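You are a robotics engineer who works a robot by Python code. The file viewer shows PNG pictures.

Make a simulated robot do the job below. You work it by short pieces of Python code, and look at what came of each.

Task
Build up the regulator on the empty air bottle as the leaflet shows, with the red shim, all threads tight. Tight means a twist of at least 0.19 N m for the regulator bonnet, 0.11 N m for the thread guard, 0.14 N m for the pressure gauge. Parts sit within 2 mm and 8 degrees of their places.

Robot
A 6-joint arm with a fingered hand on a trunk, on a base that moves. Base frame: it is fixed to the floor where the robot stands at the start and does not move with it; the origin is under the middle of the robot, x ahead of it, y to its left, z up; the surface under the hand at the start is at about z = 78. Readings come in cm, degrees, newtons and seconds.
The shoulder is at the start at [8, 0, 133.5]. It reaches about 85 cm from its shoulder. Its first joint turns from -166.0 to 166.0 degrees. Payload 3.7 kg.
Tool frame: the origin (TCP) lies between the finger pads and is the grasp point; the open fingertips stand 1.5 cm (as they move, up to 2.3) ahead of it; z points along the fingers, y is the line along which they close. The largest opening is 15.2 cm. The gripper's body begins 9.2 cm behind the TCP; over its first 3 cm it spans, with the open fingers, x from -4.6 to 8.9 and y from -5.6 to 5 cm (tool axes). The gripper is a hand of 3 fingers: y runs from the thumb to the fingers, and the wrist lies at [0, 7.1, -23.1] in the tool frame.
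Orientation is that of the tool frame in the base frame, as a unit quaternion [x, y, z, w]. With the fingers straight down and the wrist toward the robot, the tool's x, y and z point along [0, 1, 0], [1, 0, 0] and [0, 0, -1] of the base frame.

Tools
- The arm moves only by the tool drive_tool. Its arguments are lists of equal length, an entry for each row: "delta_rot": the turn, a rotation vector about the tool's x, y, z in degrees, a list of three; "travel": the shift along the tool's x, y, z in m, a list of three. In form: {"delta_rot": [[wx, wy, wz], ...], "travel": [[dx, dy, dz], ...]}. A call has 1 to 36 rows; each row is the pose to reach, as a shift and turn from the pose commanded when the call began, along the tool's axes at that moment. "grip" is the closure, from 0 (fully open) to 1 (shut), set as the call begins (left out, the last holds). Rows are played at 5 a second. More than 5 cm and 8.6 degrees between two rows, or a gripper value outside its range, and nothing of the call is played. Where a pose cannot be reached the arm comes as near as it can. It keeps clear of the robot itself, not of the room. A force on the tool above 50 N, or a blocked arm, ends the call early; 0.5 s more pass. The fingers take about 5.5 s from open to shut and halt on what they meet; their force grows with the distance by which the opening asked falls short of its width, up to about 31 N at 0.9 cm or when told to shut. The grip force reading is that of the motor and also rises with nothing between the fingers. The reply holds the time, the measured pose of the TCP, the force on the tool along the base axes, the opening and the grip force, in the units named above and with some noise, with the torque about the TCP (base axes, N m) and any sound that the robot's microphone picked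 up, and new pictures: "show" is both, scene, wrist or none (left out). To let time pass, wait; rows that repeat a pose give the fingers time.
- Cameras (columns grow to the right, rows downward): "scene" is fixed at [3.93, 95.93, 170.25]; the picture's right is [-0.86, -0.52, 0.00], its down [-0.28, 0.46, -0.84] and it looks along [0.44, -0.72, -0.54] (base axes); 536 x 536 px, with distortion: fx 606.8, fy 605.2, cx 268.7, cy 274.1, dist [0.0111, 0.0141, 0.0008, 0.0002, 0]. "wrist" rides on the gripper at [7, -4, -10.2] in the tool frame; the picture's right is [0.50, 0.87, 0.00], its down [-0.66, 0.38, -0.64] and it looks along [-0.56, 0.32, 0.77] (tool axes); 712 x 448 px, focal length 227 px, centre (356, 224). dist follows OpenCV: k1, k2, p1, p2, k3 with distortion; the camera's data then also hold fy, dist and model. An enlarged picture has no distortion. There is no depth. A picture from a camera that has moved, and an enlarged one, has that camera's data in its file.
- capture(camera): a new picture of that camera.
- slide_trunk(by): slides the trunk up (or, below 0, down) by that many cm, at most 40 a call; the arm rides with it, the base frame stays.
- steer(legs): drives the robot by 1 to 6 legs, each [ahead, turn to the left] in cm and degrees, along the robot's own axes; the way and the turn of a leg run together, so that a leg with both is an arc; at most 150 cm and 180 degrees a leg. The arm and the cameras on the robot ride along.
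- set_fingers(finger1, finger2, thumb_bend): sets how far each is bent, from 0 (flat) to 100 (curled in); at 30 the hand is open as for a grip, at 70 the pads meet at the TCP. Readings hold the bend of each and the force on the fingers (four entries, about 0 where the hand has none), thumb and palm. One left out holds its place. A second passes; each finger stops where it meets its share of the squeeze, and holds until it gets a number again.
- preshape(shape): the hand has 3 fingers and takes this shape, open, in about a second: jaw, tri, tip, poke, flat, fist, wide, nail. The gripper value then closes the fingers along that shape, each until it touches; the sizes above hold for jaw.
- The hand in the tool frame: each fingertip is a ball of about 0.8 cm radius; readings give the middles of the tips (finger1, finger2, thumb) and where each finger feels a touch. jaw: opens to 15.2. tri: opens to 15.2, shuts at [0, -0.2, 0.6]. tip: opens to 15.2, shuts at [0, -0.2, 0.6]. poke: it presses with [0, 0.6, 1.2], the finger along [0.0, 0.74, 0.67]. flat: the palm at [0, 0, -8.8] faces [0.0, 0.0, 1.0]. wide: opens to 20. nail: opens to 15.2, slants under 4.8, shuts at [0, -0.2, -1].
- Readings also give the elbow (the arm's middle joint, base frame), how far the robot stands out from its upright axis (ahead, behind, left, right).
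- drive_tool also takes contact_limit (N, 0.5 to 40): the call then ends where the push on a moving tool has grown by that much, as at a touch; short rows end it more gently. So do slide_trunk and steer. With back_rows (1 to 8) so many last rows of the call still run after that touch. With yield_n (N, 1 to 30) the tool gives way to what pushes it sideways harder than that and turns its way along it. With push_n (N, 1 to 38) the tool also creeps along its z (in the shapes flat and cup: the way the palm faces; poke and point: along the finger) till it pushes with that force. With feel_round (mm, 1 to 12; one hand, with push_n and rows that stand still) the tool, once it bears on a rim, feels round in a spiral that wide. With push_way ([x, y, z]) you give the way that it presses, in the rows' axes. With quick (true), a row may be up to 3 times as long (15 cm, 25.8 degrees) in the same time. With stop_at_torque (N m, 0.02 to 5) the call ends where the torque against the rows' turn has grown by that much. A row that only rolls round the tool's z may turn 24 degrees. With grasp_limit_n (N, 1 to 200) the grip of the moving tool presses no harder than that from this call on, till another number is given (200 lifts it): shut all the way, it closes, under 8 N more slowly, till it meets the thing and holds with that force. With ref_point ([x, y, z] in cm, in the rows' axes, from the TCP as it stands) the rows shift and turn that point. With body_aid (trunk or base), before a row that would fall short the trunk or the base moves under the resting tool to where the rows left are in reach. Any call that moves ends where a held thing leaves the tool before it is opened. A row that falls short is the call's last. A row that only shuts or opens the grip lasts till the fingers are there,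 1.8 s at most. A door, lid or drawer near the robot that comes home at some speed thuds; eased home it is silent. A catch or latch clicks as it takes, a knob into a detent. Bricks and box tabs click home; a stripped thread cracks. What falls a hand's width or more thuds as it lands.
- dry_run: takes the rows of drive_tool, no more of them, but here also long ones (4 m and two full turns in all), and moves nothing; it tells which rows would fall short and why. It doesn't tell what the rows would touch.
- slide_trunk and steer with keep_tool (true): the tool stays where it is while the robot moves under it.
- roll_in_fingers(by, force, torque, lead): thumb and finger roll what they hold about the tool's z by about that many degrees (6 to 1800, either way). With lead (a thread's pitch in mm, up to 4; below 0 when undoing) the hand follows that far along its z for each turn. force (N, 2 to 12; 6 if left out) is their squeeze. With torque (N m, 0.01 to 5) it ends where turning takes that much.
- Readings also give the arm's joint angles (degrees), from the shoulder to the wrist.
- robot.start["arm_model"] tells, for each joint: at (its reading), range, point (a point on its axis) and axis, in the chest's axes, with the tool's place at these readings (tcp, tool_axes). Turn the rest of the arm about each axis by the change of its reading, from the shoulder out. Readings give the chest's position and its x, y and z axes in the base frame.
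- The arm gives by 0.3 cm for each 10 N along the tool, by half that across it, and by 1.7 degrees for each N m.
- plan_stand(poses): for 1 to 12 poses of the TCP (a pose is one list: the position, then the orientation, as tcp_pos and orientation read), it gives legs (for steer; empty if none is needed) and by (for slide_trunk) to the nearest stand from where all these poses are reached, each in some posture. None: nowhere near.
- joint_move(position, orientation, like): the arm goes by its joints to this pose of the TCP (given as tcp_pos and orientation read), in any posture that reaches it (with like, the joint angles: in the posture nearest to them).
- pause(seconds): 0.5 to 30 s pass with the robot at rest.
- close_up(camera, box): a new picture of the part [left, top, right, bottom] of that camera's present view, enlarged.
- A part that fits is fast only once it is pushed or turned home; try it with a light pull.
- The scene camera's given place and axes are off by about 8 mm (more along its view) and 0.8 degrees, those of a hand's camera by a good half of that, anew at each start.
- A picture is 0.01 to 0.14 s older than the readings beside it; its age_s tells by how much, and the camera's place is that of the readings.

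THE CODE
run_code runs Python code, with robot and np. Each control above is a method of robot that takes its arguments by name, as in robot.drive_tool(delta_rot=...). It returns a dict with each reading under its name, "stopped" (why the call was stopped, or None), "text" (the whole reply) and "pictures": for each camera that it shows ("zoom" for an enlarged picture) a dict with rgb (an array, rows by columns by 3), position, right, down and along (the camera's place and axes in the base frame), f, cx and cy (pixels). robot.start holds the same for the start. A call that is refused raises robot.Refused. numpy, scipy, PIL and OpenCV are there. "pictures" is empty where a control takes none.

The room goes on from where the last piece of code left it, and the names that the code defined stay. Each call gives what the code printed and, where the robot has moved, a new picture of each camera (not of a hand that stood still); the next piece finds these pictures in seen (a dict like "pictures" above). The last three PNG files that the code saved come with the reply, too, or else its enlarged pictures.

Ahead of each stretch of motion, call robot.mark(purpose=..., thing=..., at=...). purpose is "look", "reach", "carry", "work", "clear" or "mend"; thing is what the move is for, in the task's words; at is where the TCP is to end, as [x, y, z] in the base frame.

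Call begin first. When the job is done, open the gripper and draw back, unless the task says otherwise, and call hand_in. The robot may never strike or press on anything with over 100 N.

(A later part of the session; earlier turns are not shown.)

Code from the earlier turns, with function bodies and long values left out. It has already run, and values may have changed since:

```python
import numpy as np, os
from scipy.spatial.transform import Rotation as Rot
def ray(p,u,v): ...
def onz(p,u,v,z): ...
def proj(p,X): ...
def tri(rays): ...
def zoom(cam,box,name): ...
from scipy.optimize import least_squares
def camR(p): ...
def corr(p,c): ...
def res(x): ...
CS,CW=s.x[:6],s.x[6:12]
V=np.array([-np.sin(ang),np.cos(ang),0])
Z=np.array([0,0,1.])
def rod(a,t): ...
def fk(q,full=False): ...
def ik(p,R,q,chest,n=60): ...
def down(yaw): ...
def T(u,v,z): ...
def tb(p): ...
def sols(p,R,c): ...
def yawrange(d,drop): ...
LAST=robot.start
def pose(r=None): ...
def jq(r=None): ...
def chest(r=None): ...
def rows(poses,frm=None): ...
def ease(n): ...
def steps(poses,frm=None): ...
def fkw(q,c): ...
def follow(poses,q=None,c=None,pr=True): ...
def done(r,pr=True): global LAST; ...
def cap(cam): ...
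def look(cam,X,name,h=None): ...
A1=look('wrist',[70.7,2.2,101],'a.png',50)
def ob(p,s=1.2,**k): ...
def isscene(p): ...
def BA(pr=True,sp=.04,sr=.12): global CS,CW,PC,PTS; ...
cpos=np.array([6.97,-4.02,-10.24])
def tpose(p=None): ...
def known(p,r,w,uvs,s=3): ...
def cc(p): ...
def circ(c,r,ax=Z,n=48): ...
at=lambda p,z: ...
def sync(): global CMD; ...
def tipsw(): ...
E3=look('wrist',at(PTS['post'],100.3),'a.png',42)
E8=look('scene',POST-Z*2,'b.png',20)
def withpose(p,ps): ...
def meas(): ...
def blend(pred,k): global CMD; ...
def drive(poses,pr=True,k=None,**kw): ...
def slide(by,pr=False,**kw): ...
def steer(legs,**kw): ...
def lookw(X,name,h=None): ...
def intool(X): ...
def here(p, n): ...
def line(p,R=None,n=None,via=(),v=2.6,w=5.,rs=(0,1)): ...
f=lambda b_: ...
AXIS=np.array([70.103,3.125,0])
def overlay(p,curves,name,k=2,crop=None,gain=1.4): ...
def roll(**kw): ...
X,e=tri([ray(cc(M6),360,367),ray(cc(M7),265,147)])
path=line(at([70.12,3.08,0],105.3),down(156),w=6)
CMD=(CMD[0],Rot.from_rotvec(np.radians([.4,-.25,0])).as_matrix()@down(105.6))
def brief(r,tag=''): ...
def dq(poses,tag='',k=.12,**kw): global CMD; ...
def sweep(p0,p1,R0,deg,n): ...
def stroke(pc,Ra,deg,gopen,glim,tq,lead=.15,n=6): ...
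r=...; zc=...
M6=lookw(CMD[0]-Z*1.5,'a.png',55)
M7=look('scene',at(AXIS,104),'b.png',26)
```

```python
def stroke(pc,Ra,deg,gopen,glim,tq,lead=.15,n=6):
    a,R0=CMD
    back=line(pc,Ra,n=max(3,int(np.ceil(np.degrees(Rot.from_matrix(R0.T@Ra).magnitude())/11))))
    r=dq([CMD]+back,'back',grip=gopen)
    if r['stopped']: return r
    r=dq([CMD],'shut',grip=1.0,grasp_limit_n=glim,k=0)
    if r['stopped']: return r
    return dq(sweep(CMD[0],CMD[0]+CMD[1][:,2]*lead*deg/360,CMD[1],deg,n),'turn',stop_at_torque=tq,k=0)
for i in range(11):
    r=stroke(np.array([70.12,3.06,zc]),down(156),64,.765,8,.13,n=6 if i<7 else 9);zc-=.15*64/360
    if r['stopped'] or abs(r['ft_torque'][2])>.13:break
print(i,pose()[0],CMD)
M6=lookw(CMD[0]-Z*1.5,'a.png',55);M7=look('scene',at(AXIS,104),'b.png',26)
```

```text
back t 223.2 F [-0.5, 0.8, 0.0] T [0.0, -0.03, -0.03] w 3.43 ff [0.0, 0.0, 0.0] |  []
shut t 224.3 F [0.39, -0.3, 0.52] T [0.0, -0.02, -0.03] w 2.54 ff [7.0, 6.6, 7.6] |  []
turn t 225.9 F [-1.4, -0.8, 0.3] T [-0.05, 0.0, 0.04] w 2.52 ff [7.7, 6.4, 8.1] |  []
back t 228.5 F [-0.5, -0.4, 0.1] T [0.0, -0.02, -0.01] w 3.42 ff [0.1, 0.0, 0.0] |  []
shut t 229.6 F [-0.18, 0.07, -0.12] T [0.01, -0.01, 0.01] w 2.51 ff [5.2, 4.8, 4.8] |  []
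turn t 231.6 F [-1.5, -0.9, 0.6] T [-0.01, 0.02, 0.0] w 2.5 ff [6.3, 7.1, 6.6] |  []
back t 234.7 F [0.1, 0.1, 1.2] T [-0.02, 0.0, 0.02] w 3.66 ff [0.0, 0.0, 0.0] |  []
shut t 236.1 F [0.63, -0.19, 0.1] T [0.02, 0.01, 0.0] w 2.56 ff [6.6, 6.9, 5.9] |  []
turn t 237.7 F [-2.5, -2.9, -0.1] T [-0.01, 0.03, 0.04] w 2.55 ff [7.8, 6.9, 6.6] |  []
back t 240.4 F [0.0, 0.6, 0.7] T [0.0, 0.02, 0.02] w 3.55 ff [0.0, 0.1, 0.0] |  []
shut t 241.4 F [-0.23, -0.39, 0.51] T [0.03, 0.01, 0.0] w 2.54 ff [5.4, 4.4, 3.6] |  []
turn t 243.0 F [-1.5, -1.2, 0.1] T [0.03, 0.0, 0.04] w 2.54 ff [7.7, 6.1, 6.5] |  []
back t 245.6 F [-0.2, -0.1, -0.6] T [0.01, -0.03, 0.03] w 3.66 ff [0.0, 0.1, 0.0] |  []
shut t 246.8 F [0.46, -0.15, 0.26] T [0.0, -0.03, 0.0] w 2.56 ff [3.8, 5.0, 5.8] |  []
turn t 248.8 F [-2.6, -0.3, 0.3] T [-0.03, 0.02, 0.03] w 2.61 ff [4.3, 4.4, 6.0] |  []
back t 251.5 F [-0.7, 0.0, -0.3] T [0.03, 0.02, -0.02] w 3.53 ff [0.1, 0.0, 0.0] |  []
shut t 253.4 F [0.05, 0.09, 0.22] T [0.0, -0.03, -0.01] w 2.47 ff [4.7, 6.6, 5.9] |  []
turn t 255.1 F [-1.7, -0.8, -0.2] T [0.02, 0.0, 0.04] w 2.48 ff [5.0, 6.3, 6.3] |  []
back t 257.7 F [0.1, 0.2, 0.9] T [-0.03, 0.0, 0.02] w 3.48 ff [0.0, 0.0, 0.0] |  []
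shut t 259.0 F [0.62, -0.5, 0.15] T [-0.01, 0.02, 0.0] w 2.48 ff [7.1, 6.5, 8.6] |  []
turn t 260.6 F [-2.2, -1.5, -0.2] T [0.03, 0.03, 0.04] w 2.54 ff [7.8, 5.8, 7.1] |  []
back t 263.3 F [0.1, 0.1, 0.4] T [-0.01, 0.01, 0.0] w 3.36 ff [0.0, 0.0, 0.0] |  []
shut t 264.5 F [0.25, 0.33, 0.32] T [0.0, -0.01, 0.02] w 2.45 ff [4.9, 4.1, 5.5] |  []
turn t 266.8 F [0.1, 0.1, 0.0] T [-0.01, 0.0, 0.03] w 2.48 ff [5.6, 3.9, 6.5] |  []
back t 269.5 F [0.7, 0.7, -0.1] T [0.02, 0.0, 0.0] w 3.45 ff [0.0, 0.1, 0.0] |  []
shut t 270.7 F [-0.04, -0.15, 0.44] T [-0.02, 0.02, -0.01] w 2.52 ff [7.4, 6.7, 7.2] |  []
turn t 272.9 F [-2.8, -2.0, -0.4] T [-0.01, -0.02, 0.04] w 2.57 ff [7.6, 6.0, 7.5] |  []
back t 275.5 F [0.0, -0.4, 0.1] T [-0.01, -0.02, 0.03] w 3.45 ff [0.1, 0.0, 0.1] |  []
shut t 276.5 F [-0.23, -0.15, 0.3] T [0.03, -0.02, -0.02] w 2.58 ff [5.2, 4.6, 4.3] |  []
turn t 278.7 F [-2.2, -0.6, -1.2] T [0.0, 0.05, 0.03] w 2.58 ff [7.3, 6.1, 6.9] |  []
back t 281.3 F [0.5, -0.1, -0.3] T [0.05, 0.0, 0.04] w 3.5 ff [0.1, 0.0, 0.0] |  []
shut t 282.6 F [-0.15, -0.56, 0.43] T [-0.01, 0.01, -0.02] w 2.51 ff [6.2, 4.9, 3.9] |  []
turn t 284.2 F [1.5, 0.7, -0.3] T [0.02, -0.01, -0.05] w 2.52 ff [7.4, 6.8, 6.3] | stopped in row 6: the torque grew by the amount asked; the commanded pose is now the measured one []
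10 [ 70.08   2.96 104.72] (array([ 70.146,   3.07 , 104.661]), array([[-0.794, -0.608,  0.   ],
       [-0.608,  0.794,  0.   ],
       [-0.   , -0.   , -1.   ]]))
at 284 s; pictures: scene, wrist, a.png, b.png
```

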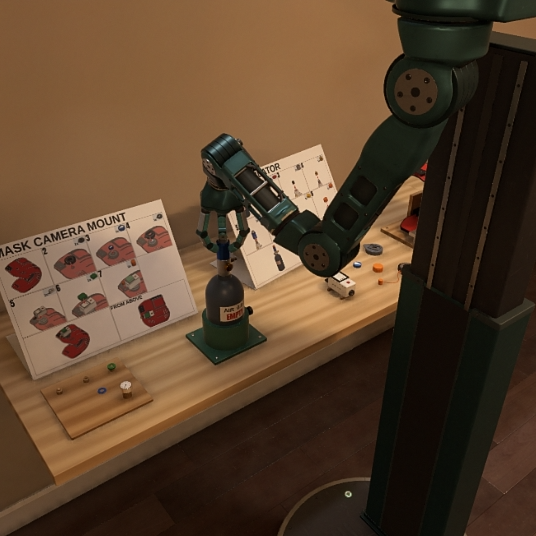

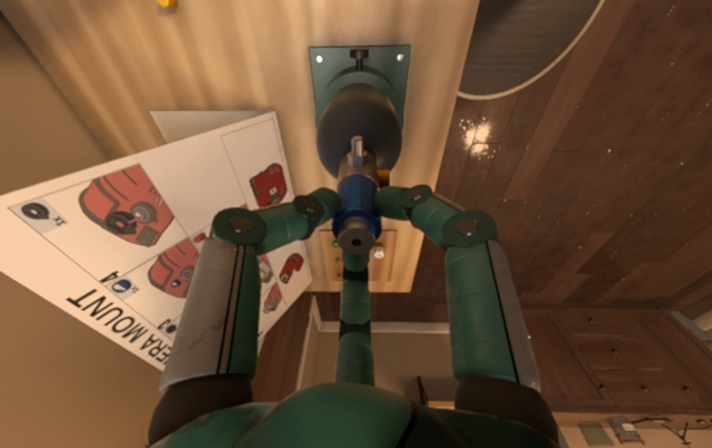

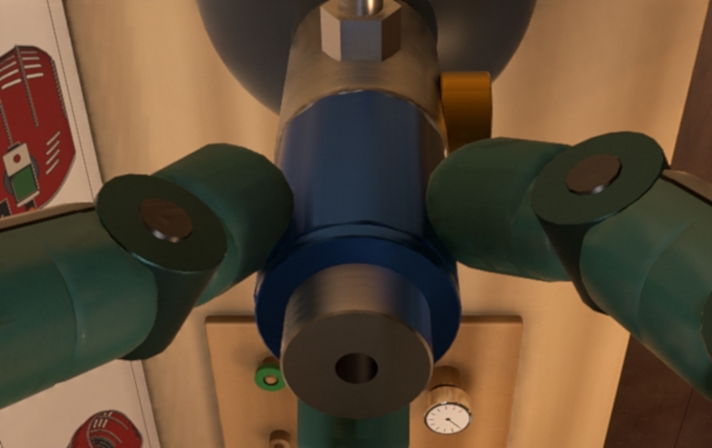

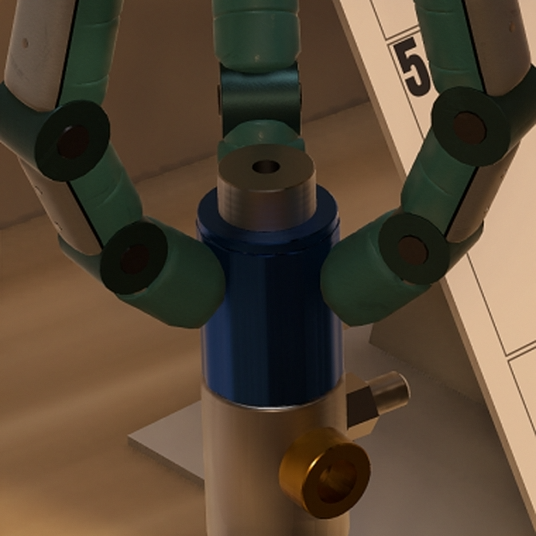

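```python
CMD=((meas()[0]+CMD[0])/2,CMD[1])
dq([CMD],'firm',grip=1.0,grasp_limit_n=18,k=0)
def tighten(goal,step=2.,nmax=12):
    for i in range(nmax):
        tq=-np.array(LAST['ft_torque'])@CMD[1][:,2]
        print('twist',round(tq,3))
        if tq>=goal: break
        s=step if tq<goal*.6 else step*.6
        r=dq([(CMD[0],CMD[1]@rod(Z,np.radians(s*f))) for f in (.5,1)],'tight %.1f'%s,k=0)
        if r['stopped']: break
tighten(.255)
M6=lookw(CMD[0]-Z*1.5,'a.png',55);M7=look('scene',at(AXIS,104),'b.png',26)
```

```text
firm t 284.8 F [0.8, 0.03, -0.17] T [0.01, 0.05, -0.08] w 2.52 ff [16.0, 14.6, 14.3] |  []
twist -0.08
tight 2.0 t 285.7 F [1.3, 0.6, -0.1] T [0.0, 0.01, 0.06] w 2.58 ff [14.2, 12.5, 13.1] |  []
twist 0.06
tight 2.0 t 286.6 F [2.5, 1.4, 0.8] T [0.01, 0.03, 0.15] w 2.59 ff [16.8, 15.0, 17.5] |  []
twist 0.15
tight 2.0 t 287.5 F [1.8, 1.9, 1.6] T [-0.02, -0.04, 0.2] w 2.59 ff [16.9, 14.9, 18.5] |  []
twist 0.2
tight 1.2 t 288.4 F [1.7, 1.5, 0.3] T [0.0, 0.0, 0.23] w 2.59 ff [16.8, 14.3, 18.7] |  []
twist 0.23
tight 1.2 t 289.3 F [0.5, 0.7, 1.1] T [-0.04, -0.03, 0.26] w 2.59 ff [17.1, 13.7, 18.9] |  []
twist 0.26
at 289 s; pictures: scene, wrist, a.png, b.png
```

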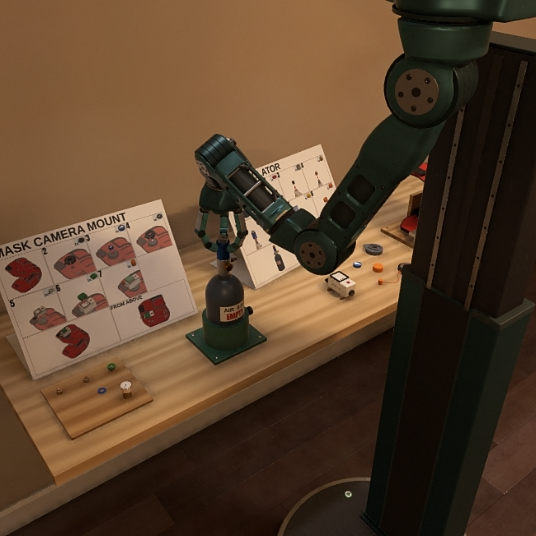

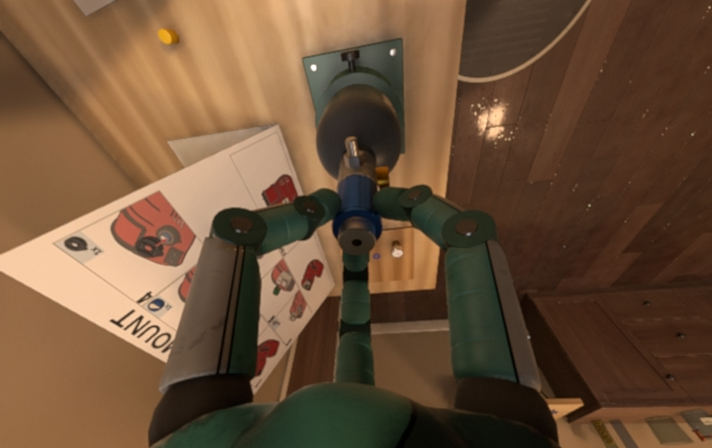

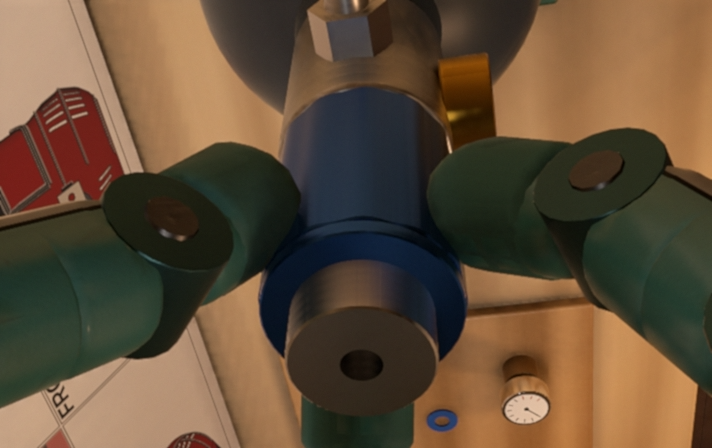

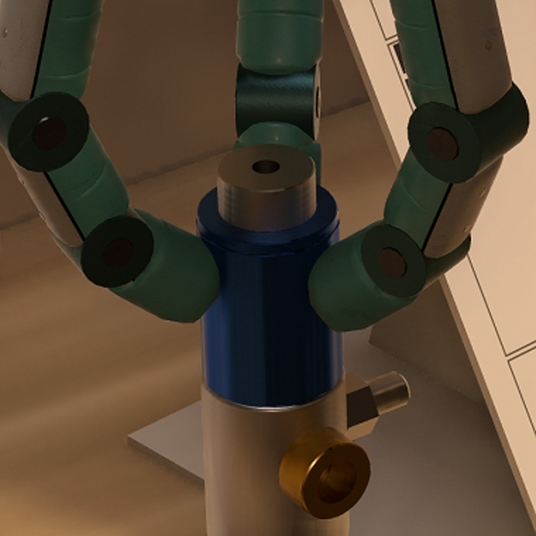

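```python
def hdir(a): return np.array([np.cos(np.radians(a)),np.sin(np.radians(a)),0])
print(PTS['nip'],np.degrees(np.arctan2(*(PTS['nip']-AXIS)[1::-1])))
phi=158.3;PD=hdir(phi);ND=hdir(phi+90)
def onplane(p,u,v,X0,n):
    o,d=ray(cc(p),u,v);return o+d*((X0-o)@n)/(d@n)
PF=onplane(E8,356,467,AXIS,ND);print(PF,(PF-AXIS)@PD)
NT=onplane(E8,443,343,AXIS,PD);print(NT,(NT-AXIS)@ND)
NT=at(AXIS,99.68)+ND*3.35
cv=[circ(PF,.92,PD),circ(PF,.5,PD),circ(PF-PD*.8,.92,PD),circ(NT-ND*.08,.4,ND),circ(NT-ND*1.2,.4,ND)]
overlay(E8,cv,'a.png',k=4,crop=[260,300,480,530],gain=2);overlay(A1,cv,'b.png',k=4,crop=[300,50,520,310]);overlay(E3,cv,'c.png',k=3,crop=[230,0,540,300])
```

```text
[68.881 -0.019 99.689] -111.2331415174037
[67.956  3.979 99.713] 2.3109299142651927
[68.866  0.016 99.743] 3.3464110432091685
at 289 s; pictures: a.png, b.png, c.png
```

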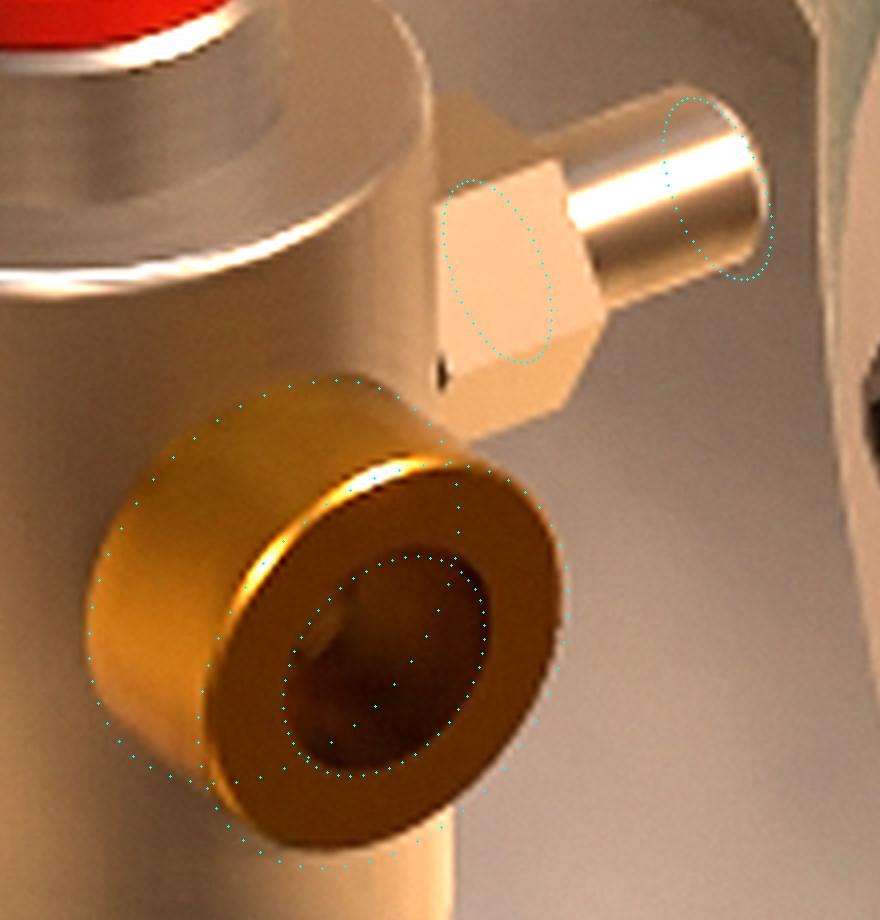

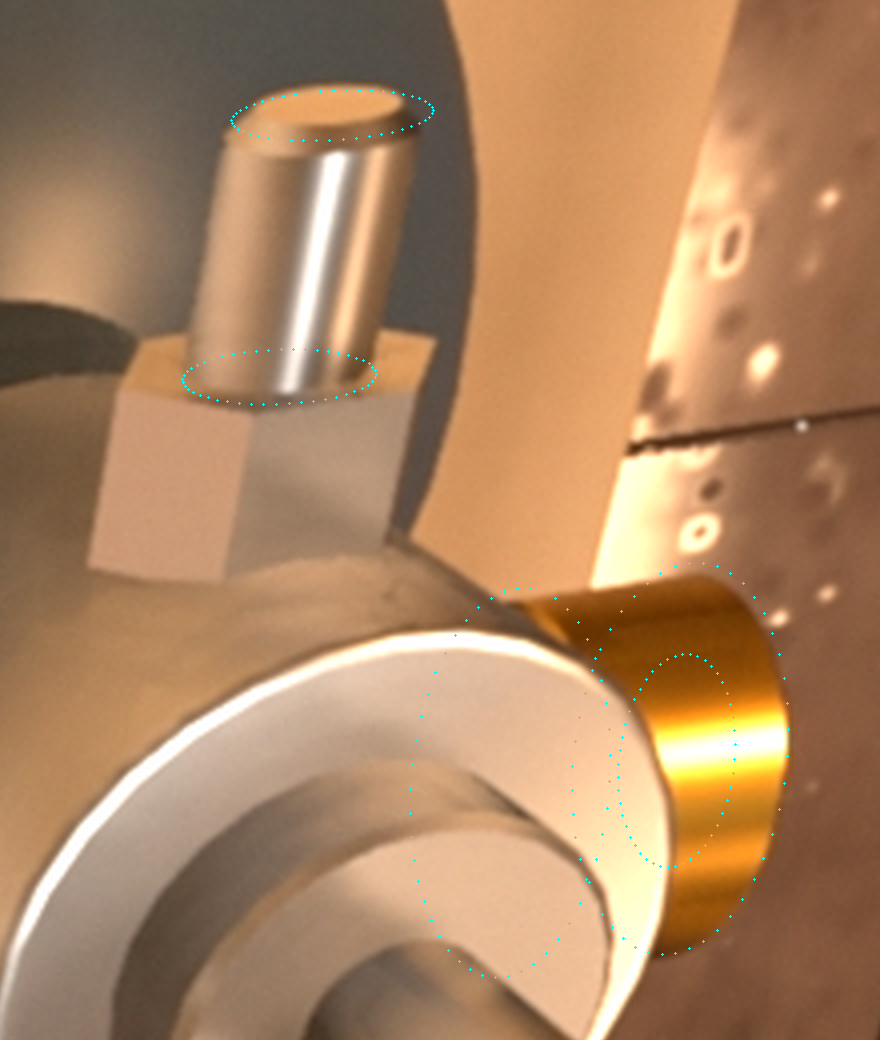

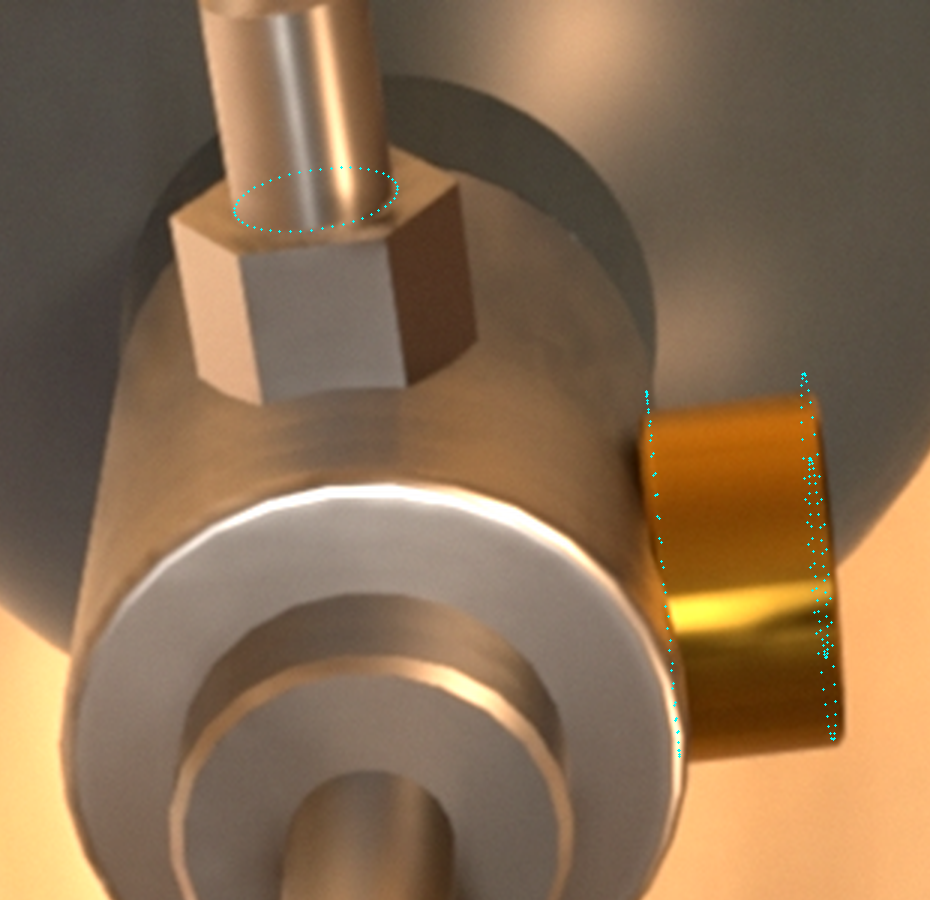

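```python
PF=at(AXIS,99.76)+PD*2.33;NT=at(AXIS,99.75)+ND*3.33
robot.mark(purpose='clear',thing='regulator bonnet',at=at(AXIS,109).tolist())
p_,R_=CMD
drive([(at(p_,z),R_) for z in (p_[2],p_[2],105.4,106.8,108.2,109)],grip=0.745,pr=False,k=.5);brief(LAST)
N1=lookw(at(AXIS,102),'a.png',55);N2=look('scene',at(AXIS,103),'b.png',22)
def horiz(zd,roll):
    y=Z;R=np.array([np.cross(y,zd),y,zd]).T;return R@rod(Z,np.radians(roll))
def rollranges(p,zd,c,j1max=124):
    found=[]
    for r0 in range(0,360,45):
        for s0 in ([90,0,80,0,-40,0],[90,0,80,90,-40,90],[90,0,80,-90,-40,-90],[90,0,80,90,-40,-90],[90,0,80,-90,-40,90],[90,0,80,0,30,0],[90,0,80,0,30,150],[90,0,80,0,30,-150]):
            q,e=ik(p,horiz(zd,r0),s0,c,40)
            if e>.05 or q[0]>j1max: continue
            if any(any((r-r0)%360==0 and np.abs(qq-q).max()<5 for r,qq in f) for f in found): continue
            f=[(r0,q)]
            for sg in (1,-1):
                qq=q;r=r0
                while abs(r-r0)<360:
                    r+=sg*7.5;q2,e=ik(p,horiz(zd,r),qq,c,25)
                    if e>.05 or np.abs(q2-qq).max()>30 or q2[0]>j1max: break
                    qq=q2;f.append((r,q2))
            found.append(sorted(f,key=lambda a:a[0]))
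    return found
def show(fs):
    for f in fs:
        Qs=np.array([q for r,q in f]);print('   ',f[0][0],f[-1][0],Qs[0].round().astype(int),Qs[len(Qs)//2].round().astype(int),Qs[-1].round().astype(int),'min|j5|',np.abs(Qs[:,4]).min().round())
print(tb(np.array(chest()[:3])),tb(PF))
for dv in (0,-15,35):
    for h in (147,137,127):
        c=chest();c[:3]=at(np.array(c[:3])+V*dv,h);print(dv,h);show(rollranges(PF+PD*2,-PD,c))
```

```text
est [ 70.055   2.966 108.996] innov [-0.124 -0.114 -0.007] [-0.16  -0.611 -0.04 ]
stopped None
 t 291.7 F [-0.1, 0.5, 0.8] T [-0.02, 0.0, -0.04] w 3.89 ff [0.0, 0.0, 0.1] |  []
[ 21.678  12.522 147.28 ] [61.498 29.146 99.76 ]
0 147
    -180.0 135.0 [  60   -6   54 -158  -86  -22] [ 53 -17  99 -51 -57  46] [ 77 -12  67 163 -65 -37] min|j5| 22.0
    -15.0 15.0 [  55  -18  101  134   52 -133] [  60  -20  103  145   42 -133] [  66  -21  103  162   32 -138] min|j5| 32.0
    52.5 112.5 [  79  -22   97 -115   23  167] [ 84 -20  88 -68  37 144] [ 82 -16  76 -38  53 141] min|j5| 23.0
0 137
    -187.5 135.0 [  63  -18   92 -162  -59  -33] [ 53 -19 122 -44 -72  28] [ 77 -22  99 157 -44 -27] min|j5| 34.0
    45 67.5 [  77  -25  123 -155   39 -156] [  81  -25  120 -132   36 -165] [  82  -25  118 -120   35 -170] min|j5| 35.0
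    97.5 157.5 [ 84 -24 110 -75  36 171] [ 79 -23 101 -33  41 156] [ 68 -20  94   3  52 148] min|j5| 36.0
0 127
    -195.0 142.5 [  65  -23  118 -164  -35  -40] [ 53 -13 141 -41 -90  12] [ 74 -25 121 157 -26 -18] min|j5| 25.0
    60.0 120.0 [  81  -22  140 -148   54 -144] [  84  -25  134 -115   39 -149] [  81  -25  126  -70   27 -169] min|j5| 27.0
    135 195.0 [ 76 -25 123 -39  25 172] [ 66 -23 118  16  35 140] [ 55 -20 116  46  53 134] min|j5| 25.0
-15 147
    -120.0 60.0 [  26   24   21  -97 -110   19] [ 28   3  78 -57 -80  57] [ 40  -9  86 -65 -14 135] min|j5| 14.0
    15.0 60.0 [ 34  -5  89 136  51 -99] [ 37  -8  89 137  32 -83] [ 40  -9  86 115  14 -45] min|j5| 14.0
    75.0 97.5 [  41   -9   81 -130  -12 -149] [  42   -7   76 -160  -23 -109] [  42   -6   72 -164  -30  -99] min|j5| 12.0
    75.0 120.0 [41 -9 81 50 12 31] [42 -6 72 16 30 81] [40 -2 61 16 52 99] min|j5| 12.0
    120.0 172.5 [  40   -2   61 -164  -52  -81] [  36    7   42 -155  -80  -60] [  33   17   21 -143 -101  -39] min|j5| 52.0
-15 137
    -262.5 82.5 [  42  -12  101 -128  -10 -137] [  26    7   82  -90 -104    1] [ 42 -13 106 -47 -11 131] min|j5| 10.0
    37.5 82.5 [  37   -9  113  152   50 -102] [ 40 -12 110 154  30 -87] [ 42 -13 106 133  11 -49] min|j5| 11.0
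    90 90 [ 42 -13 103  95   8  -5] [ 42 -13 103  95   8  -5] [ 42 -13 103  95   8  -5] min|j5| 8.0
    97.5 150.0 [ 42 -12 101  52  10  43] [39 -9 91 27 35 91] [ 36  -6  83  31  55 106] min|j5| 10.0
-15 127
    -240.0 105.0 [  40  -11  116 -109  -13 -141] [  26    9  108  -82 -106   -7] [ 41 -12 121 -45 -13 145] min|j5| 13.0
    90 105.0 [ 42 -12 124 161  24 -72] [ 42 -12 122 153  18 -59] [ 41 -12 121 135  13 -35] min|j5| 13.0
    120.0 172.5 [ 40 -12 116  71  13  39] [ 36  -8 108  44  37  87] [ 33  -5 103  46  55 102] min|j5| 13.0
35 147
35 137
35 127
at 292 s; pictures: scene, wrist, a.png, b.png
```

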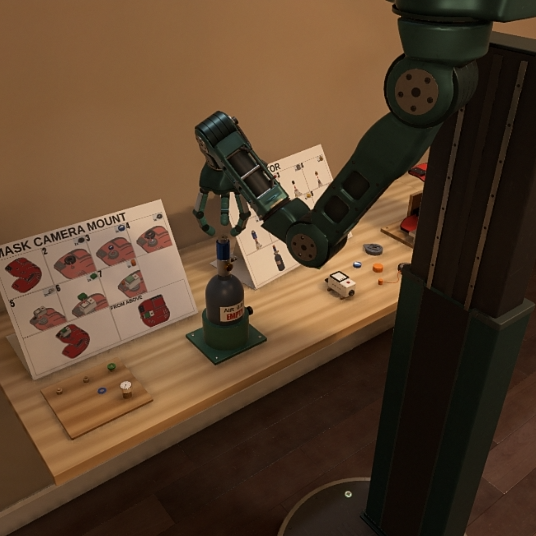

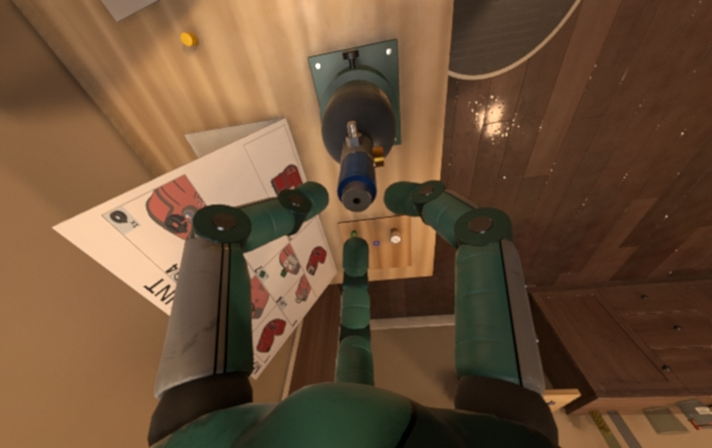

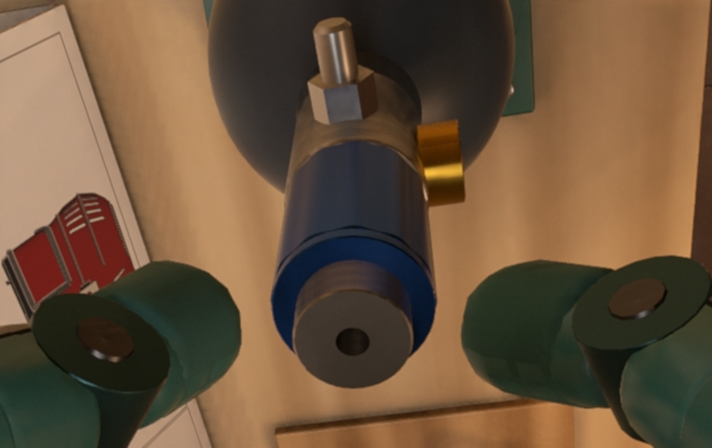

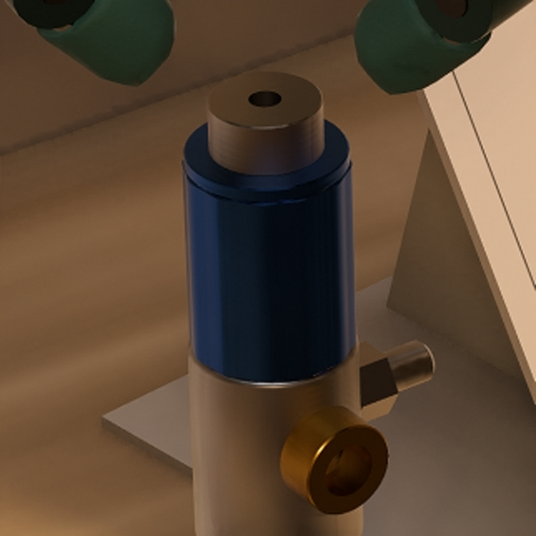

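```python
ob(N1,neck=(352.5,341));ob(N2,neck=(264,99))
g_=PTS['gauge']
robot.mark(purpose='reach',thing='pressure gauge',at=at(g_,82.15).tolist())
path=line(at(g_,94.8),down(142),via=[[72,10,108.5]]);o=follow(path);print(steps(path))
c=chest();c[2]-=10;follow([(at(g_,82.1),down(142))],o[-1,:6],c)
t=robot.dry_run(**rows(path,CMD))['text'];print(t)
if o[:,-1].max()<.05 and t.startswith('every'):
    drive(path,pr=False);slide(-10,True)
    O1=lookw(g_-Z*1,'a.png',45);O2=look('scene',g_,'b.png',22)
```

```text
jmin [  38.7   23.8   50.9  -38.  -104.7 -137.9    0. ] jmax [  69.    37.2  107.3  -34.8  -74.1 -106.7    0. ] end [  38.7   37.2   50.9  -38.   -74.1 -106.7    0. ]
(np.float64(2.854319591588759), np.float64(2.026042888978603))
jmin [  38.7   39.1   41.1  -39.7  -68.  -101.5    0. ] jmax [  38.7   39.1   41.1  -39.7  -68.  -101.5    0. ] end [  38.7   39.1   41.1  -39.7  -68.  -101.5    0. ]
every row is in reach
fingertips at the last pose, as now bent (base frame): [[74.1, 29.6, 94.3], [77.1, 33.4, 94.3], [78.9, 28.9, 94.3]]
est [76.712 30.627 94.816] innov [ 0.318 -0.044  0.032] [ 0.386 -0.445 -0.282]
stopped None
t: 296.9
tcp_pos: [76.74, 30.67, 84.73]
orientation: [-0.437, 0.899, 0.001, 0.006]
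force: [-0.9, -0.4, -1.6]
ft_torque: [-0.01, 0.02, 0.0]
width: 3.89
grip_force: 0.2
shape: tip
bend: [60.0, 60.0, 59.0]
finger forces: [0.0, 0.0, 0.1, 0.0, 0.1, 0.0]
fingertips: [[2.43, 1.42, 0.63], [-2.49, 1.42, 0.61], [-0.02, -2.81, 0.63]]
joint angles: [38.9, 37.0, 0.0, 51.1, -38.1, -73.6, -106.2]
elbow: [48.32, 22.11, 112.38]
robot x, y, heading: [25.17, 3.55, 67.8]
chest position: [24.86, 3.5, 137.43]
est [76.754 30.619 84.809] innov [ 0.104 -0.021 -0.018] [ 0.237 -0.37  -0.168]
stopped None
at 297 s; pictures: scene, wrist, a.png, b.png
```

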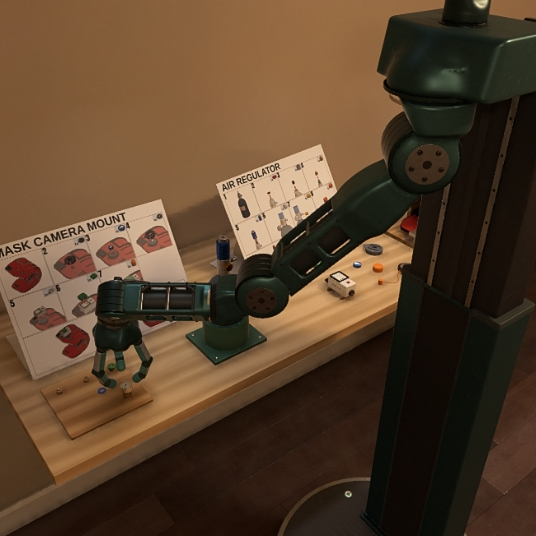

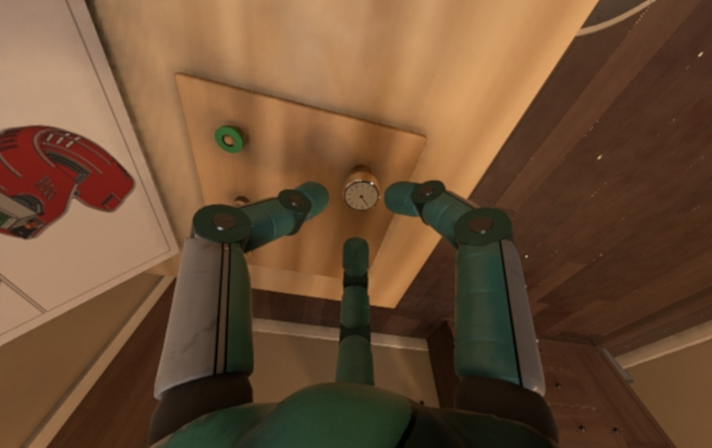

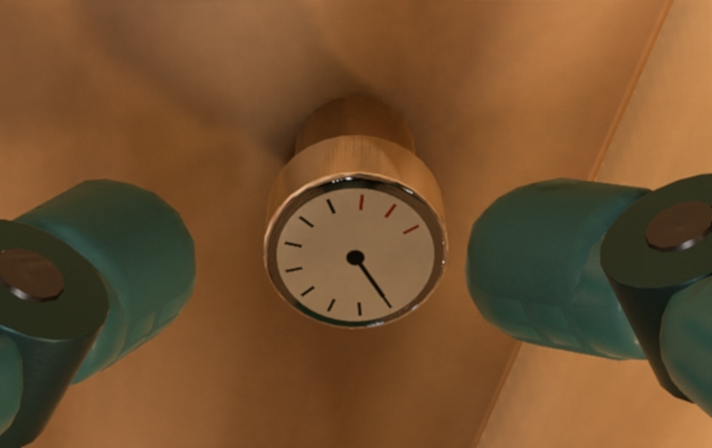

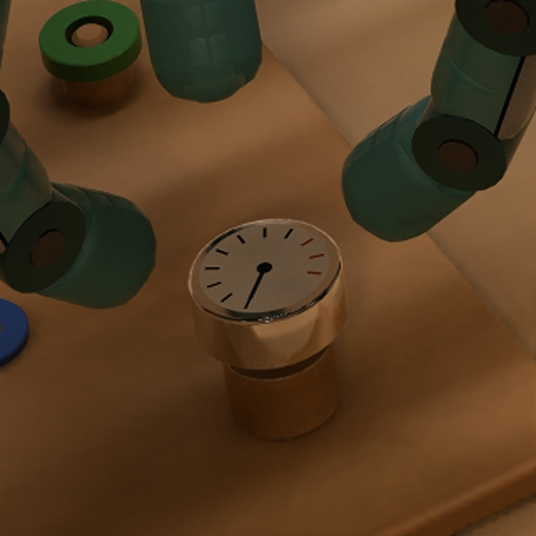

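```python
CMD=(CMD[0],Rot.from_rotvec(np.radians([.18,-.27,-.12])).as_matrix()@CMD[1]);O1=withpose(O1,CMD)
ob(O1,gauge=(355.5,258));ob(O2,gauge=(264.5,268))
BA(sp=.06,sr=.16,pr=False)
g_=here(O1,'gauge');print(g_,PTS['gauge'],PTS['neck'],PTS['post'],CW)
tgt=at(g_,g_[2]+.03)
r=drive(line(tgt,down(142),n=6),contact_limit=2.5,pr=False)
if not r['stopped']:
    drive([CMD]*3,grip=1.0,grasp_limit_n=10)
O3=lookw(g_-Z*1,'a.png',45);O4=look('scene',g_,'b.png',22)
```

```text
[76.45  30.621 82.065] [76.538 30.642 82.086] [ 70.161   3.124 106.37 ] [ 70.102   3.123 104.418] [-0.008 -0.303 -0.646  0.187 -0.111 -0.414]
est [76.46  30.603 82.07 ] innov [ 0.042 -0.072 -0.102] [-0.181 -0.052  0.135]
stopped None
t: 300.3
tcp_pos: [76.49, 30.6, 81.92]
orientation: [-0.438, 0.899, -0.002, 0.0]
force: [0.9, 0.5, -0.2]
mean force: [0.04, 0.12, -0.03]
ft_torque: [-0.04, 0.03, -0.01]
width: 2.06
grip_force: 10.0
shape: tip
bend: [65.0, 65.0, 64.0]
finger forces: [8.8, 8.9, 0.0, 0.0, 8.1, 0.1]
fingertips: [[1.62, 0.86, 0.59], [-1.46, 0.88, 0.52], [-0.02, -1.93, 0.62]]
touch: [[1.15, 0.57, 0.62], [-0.95, 0.65, 0.72], [0.09, -1.29, 0.61]]
joint angles: [38.5, 38.8, 0.0, 41.3, -40.1, -67.9, -101.3]
elbow: [48.94, 22.65, 112.81]
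joints allow a turn about the tool's z of: [10.0, -50.0]
robot x, y, heading: [25.17, 3.54, 67.8]
chest position: [24.88, 3.51, 137.43]
est [76.465 30.587 82.047] innov [ 0.017 -0.063 -0.091] [-0.125 -0.027  0.077]
stopped None
at 300 s; pictures: scene, wrist, a.png, b.png
```

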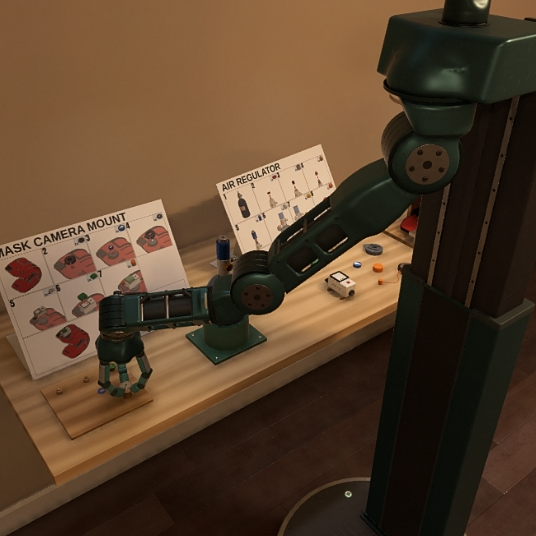

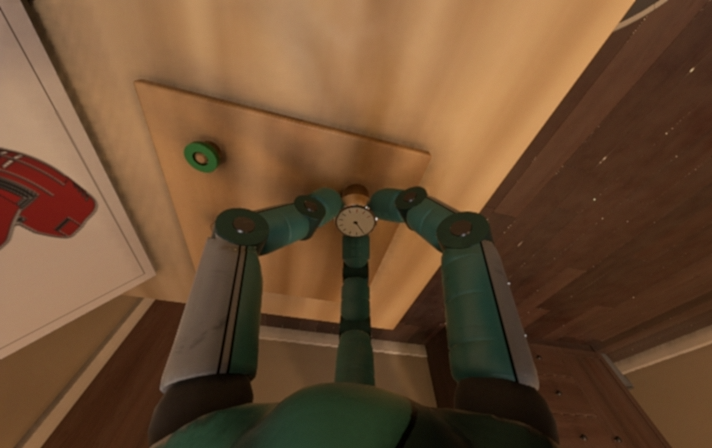

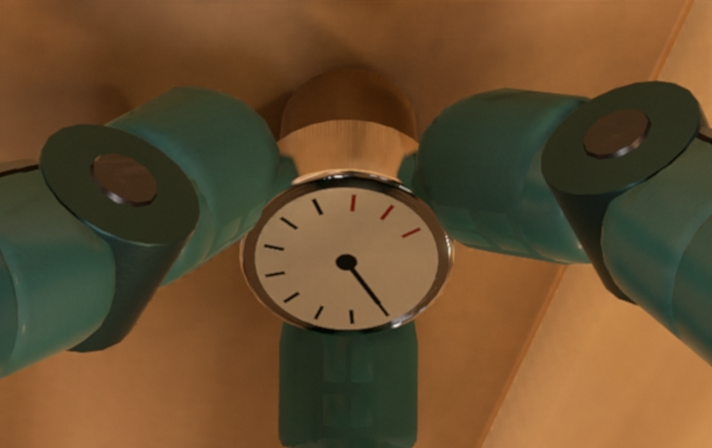

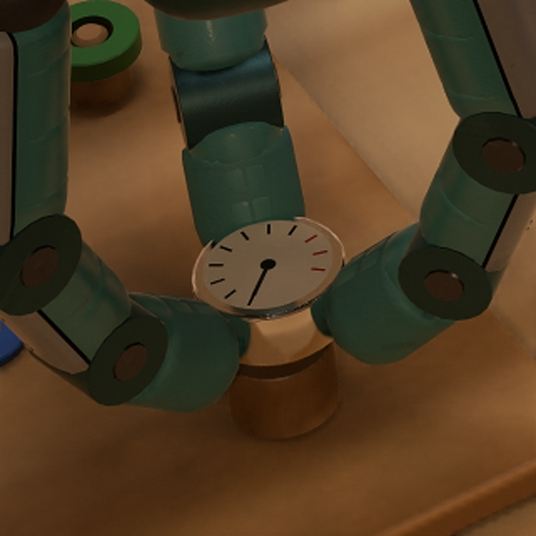

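```python
def clearance(path,Qs,c=None,top=107):
    c=c or chest();Rc=rod(Z,np.radians(c[3]));out=[]
    for (p,R),q in zip(path,Qs):
        pt=fk(q[:6],True)[3]@Rc.T+np.array(c[:3])
        S=[(p+R@np.array([0,0,1.5]),1.5),(p+R@cpos,2.5),(p+R@np.array([0,0,-12]),6),(pt[4],6),(pt[2],6.5),((pt[3]+pt[4])/2,5.5),(pt[3],6)]
        for a in (30,150,270):
            for r_,z_ in ((2.6,.6),(4.8,-.8),(6,-4)): S.append((p+R@np.array([r_*np.cos(np.radians(a)),r_*np.sin(np.radians(a)),z_]),1.3))
        def db(X):
            h=np.hypot(*(X-AXIS)[:2]);return min(np.hypot(max(h-5.5,0),max(X[2]-86,0)),np.hypot(h,max(X[2]-91.5,0))-4.4,np.hypot(max(h-1.6,0),max(X[2]-top,0)))
        out.append([min(db(X)-r for X,r in S),min(X[2]-r-78.1 for X,r in S[1:])])
    return np.array(out)
p_,R_=CMD
Rg=horiz(-PD,-41);pg=PF+PD*4.3
path=line(pg,Rg,via=[p_+Z*4.5,T(55,45,96),pg+PD*2.2+V*2],n=30,rs=(.12,.92));o=follow(path);print(steps(path))
print(np.c_[o.round(0),clearance(path,o).round(1)])
print(robot.dry_run(**rows(path,CMD))['text'])
```

```text
jmin [  31.8  -20.3   43.8  -60.5  -90.2 -108.9    0. ] jmax [ 43.2  38.2 124.4 -37.4 -69.3  30.3   0. ] end [ 43.2 -20.  119.6 -58.6 -82.   25.6   0. ]
(np.float64(1.956710328258855), np.float64(7.744175274258883))
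[[  39.    38.    44.   -39.   -69.  -103.     0.    13.3    2.6]
 [  39.    38.    47.   -39.   -71.  -104.     0.    13.4    3.3]
 [  39.    37.    50.   -38.   -73.  -106.     0.    13.5    4.2]
 [  39.    37.    53.   -38.   -75.  -107.     0.    13.7    5.2]
 [  39.    36.    55.   -38.   -77.  -109.     0.    13.9    6.2]
 [  39.    34.    61.   -37.   -79.  -108.     0.    13.7    7. ]
 [  39.    31.    69.   -38.   -81.  -105.     0.    13.     7.8]
 [  39.    27.    77.   -38.   -84.  -101.     0.    12.3    8.6]
 [  39.    23.    84.   -39.   -85.   -97.     0.    11.6    9.4]
 [  39.    19.    92.   -40.   -87.   -93.     0.    11.    10.2]
 [  39.    14.    99.   -41.   -88.   -87.     0.    10.7   11.1]
 [  39.    10.   106.   -42.   -89.   -81.     0.    10.7   11.9]
 [  39.     5.   111.   -43.   -89.   -74.     0.    10.3   12.7]
 [  38.     1.   116.   -45.   -89.   -66.     0.     9.2   13.3]
 [  38.    -3.   119.   -47.   -88.   -58.     0.     8.4   13.8]
 [  37.    -7.   122.   -49.   -88.   -49.     0.     7.9   14.3]
 [  36.   -10.   123.   -51.   -88.   -39.     0.     7.5   14.6]
 [  35.   -12.   124.   -53.   -88.   -30.     0.     6.9   14. ]
 [  34.   -15.   124.   -55.   -88.   -20.     0.     6.4   13.5]
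 [  33.   -17.   124.   -57.   -89.   -11.     0.     6.1   13.1]
 [  32.   -18.   124.   -58.   -89.    -2.     0.     5.9   12.7]
 [  32.   -19.   124.   -59.   -90.     6.     0.     5.7   12.4]
 [  32.   -20.   123.   -60.   -90.    13.     0.     5.6   12.1]
 [  32.   -20.   122.   -60.   -90.    20.     0.     5.3   11.9]
 [  33.   -20.   121.   -60.   -90.    25.     0.     5.    11.7]
 [  34.   -20.   119.   -61.   -90.    30.     0.     4.5   11.6]
 [  36.   -20.   120.   -60.   -88.    29.     0.     3.8   11.6]
 [  39.   -20.   120.   -60.   -85.    28.     0.     3.1   11.6]
 [  41.   -20.   120.   -59.   -83.    27.     0.     2.5   11.6]
 [  43.   -20.   120.   -59.   -82.    26.     0.     2.    11.6]]
every row is in reach
fingertips at the last pose, as now bent (base frame): [[65.2, 7.0, 99.5], [64.4, 4.9, 101.5], [64.1, 4.2, 98.4]]
at 300 s; pictures: scene, wrist
```

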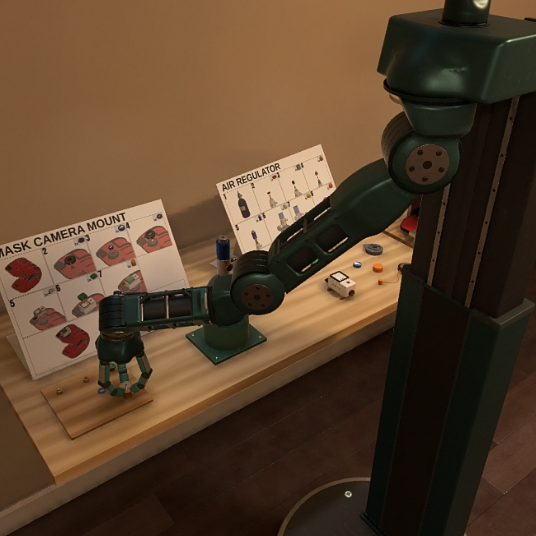

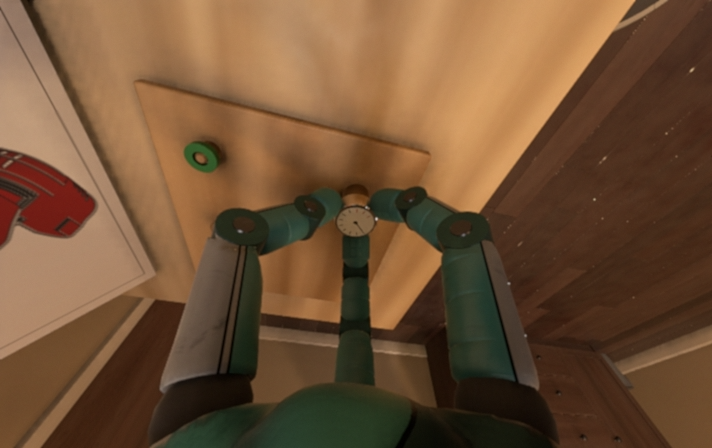

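```python
robot.mark(purpose='carry',thing='pressure gauge',at=(PF+PD*2.3).tolist())
drive(path,k=.7)
Q1=lookw(CMD[0]-PD*2.5,'a.png',45);Q2=look('scene',PF+PD*1.5,'b.png',22)
```

```text
t: 306.8
tcp_pos: [63.87, 5.55, 99.78]
orientation: [0.407, 0.578, 0.166, 0.687]
force: [0.9, -0.6, -0.2]
ft_torque: [0.02, 0.0, 0.01]
width: 2.21
grip_force: 10.0
shape: tip
bend: [65.0, 65.0, 64.0]
finger forces: [9.3, 9.5, 0.0, 0.1, 8.8, 0.1]
fingertips: [[1.62, 0.86, 0.59], [-1.46, 0.88, 0.52], [-0.02, -1.93, 0.62]]
touch: [[1.16, 0.54, 0.61], [-1.0, 0.66, 0.55], [0.16, -1.31, 0.55]]
joint angles: [43.3, -20.1, 0.0, 120.1, -58.6, -82.1, 24.9]
elbow: [20.31, 7.44, 104.17]
joints allow a turn about the tool's z of: [180.0, -150.0]
robot x, y, heading: [25.17, 3.55, 67.8]
chest position: [24.87, 3.51, 137.43]
est [63.898  5.531 99.821] innov [-0.064 -0.064  0.087] [-0.306  0.233  0.112]
stopped None
at 307 s; pictures: scene, wrist, a.png, b.png
```

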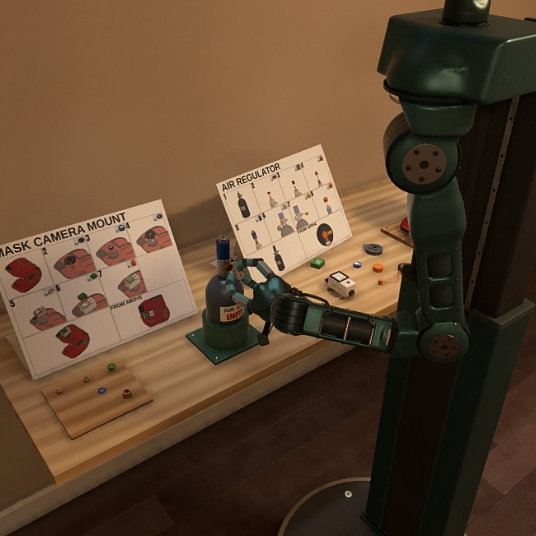

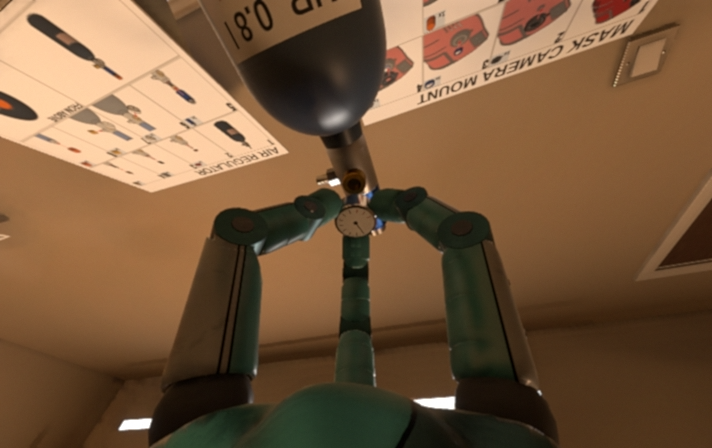

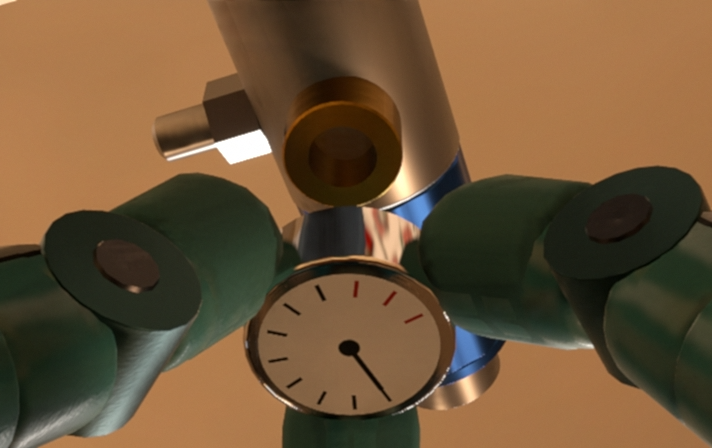

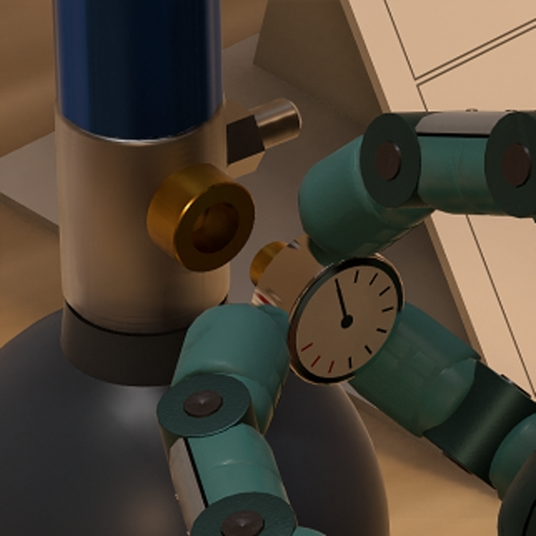

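```python
Pp,e=tri([ray(cc(Q1),342,157),ray(cc(Q2),217,227)]);print('port',Pp,e,intool(Pp),PF)
Dd,e=tri([ray(cc(Q1),349,348),ray(cc(Q2),346.5,322)]);print('dial',Dd,e,intool(Dd))
import cv2
def dialfit(p,uv,X0,n0):
    g=cv2.GaussianBlur(p['rgb'][...,0].astype(np.float32),(0,0),.8);pts=[]
    from scipy.ndimage import map_coordinates as mc
    for X in circ(X0,1.12,n0,72)[:-1]:
        e=proj(cc(p),X)-proj(cc(p),X0);s=np.linspace(.92,1.12,60);P_=np.array(uv)+np.outer(s,e)
        v=mc(g,[P_[:,1]-.5,P_[:,0]-.5],order=1);d=np.gradient(v);i=np.argmin(d)
        if d[i]<-1.5 and 0<i<59: pts.append(P_[i])
    return np.array(pts)
zt=CMD[1][:,2]
for p,uv in ((Q1,(349,348)),(Q2,(346.5,322))):
    pts=dialfit(p,uv,Dd,zt)
    def f(x):
        n=CMD[1]@np.array([x[0],x[1],1]);n/=np.linalg.norm(n);c_=Dd+CMD[1]@np.array([x[2],x[3],0])
        return np.array([np.linalg.norm(onplane(p,u,v,c_,n)-c_)-x[4] for u,v in pts])
    s=least_squares(f,[0,0,0,0,1.1],loss='soft_l1',f_scale=.01);print(len(pts),np.degrees(s.x[:2]),s.x[2:],np.std(s.fun))
cv=[circ(Dd,1.27,zt),circ(Dd+zt*1.2,1.27,zt),circ(Dd+zt*2.5,.45,zt),circ(Pp,.5,PD)]
overlay(Q2,cv,'b.png',k=3,crop=[130,140,430,400],gain=1.8);overlay(Q1,cv,'a.png',k=3,crop=[220,60,480,430],gain=1.6)
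```

```text
port [67.984  3.775 99.682] [np.float64(0.04881467257382996), np.float64(0.04881467257380512)] [-0.003 -0.184  4.445] [67.938  3.987 99.76 ]
dial [64.059  5.438 99.925] [np.float64(0.08735153643888191), np.float64(0.08735153643888095)] [-0.088  0.06   0.184]
71 [-0.219  0.571] [-0.1   -0.017  1.128] 0.023766357768623722
72 [0.293 0.207] [0.064 0.065 1.1  ] 0.006874340842866504
at 307 s; pictures: b.png, a.png
```

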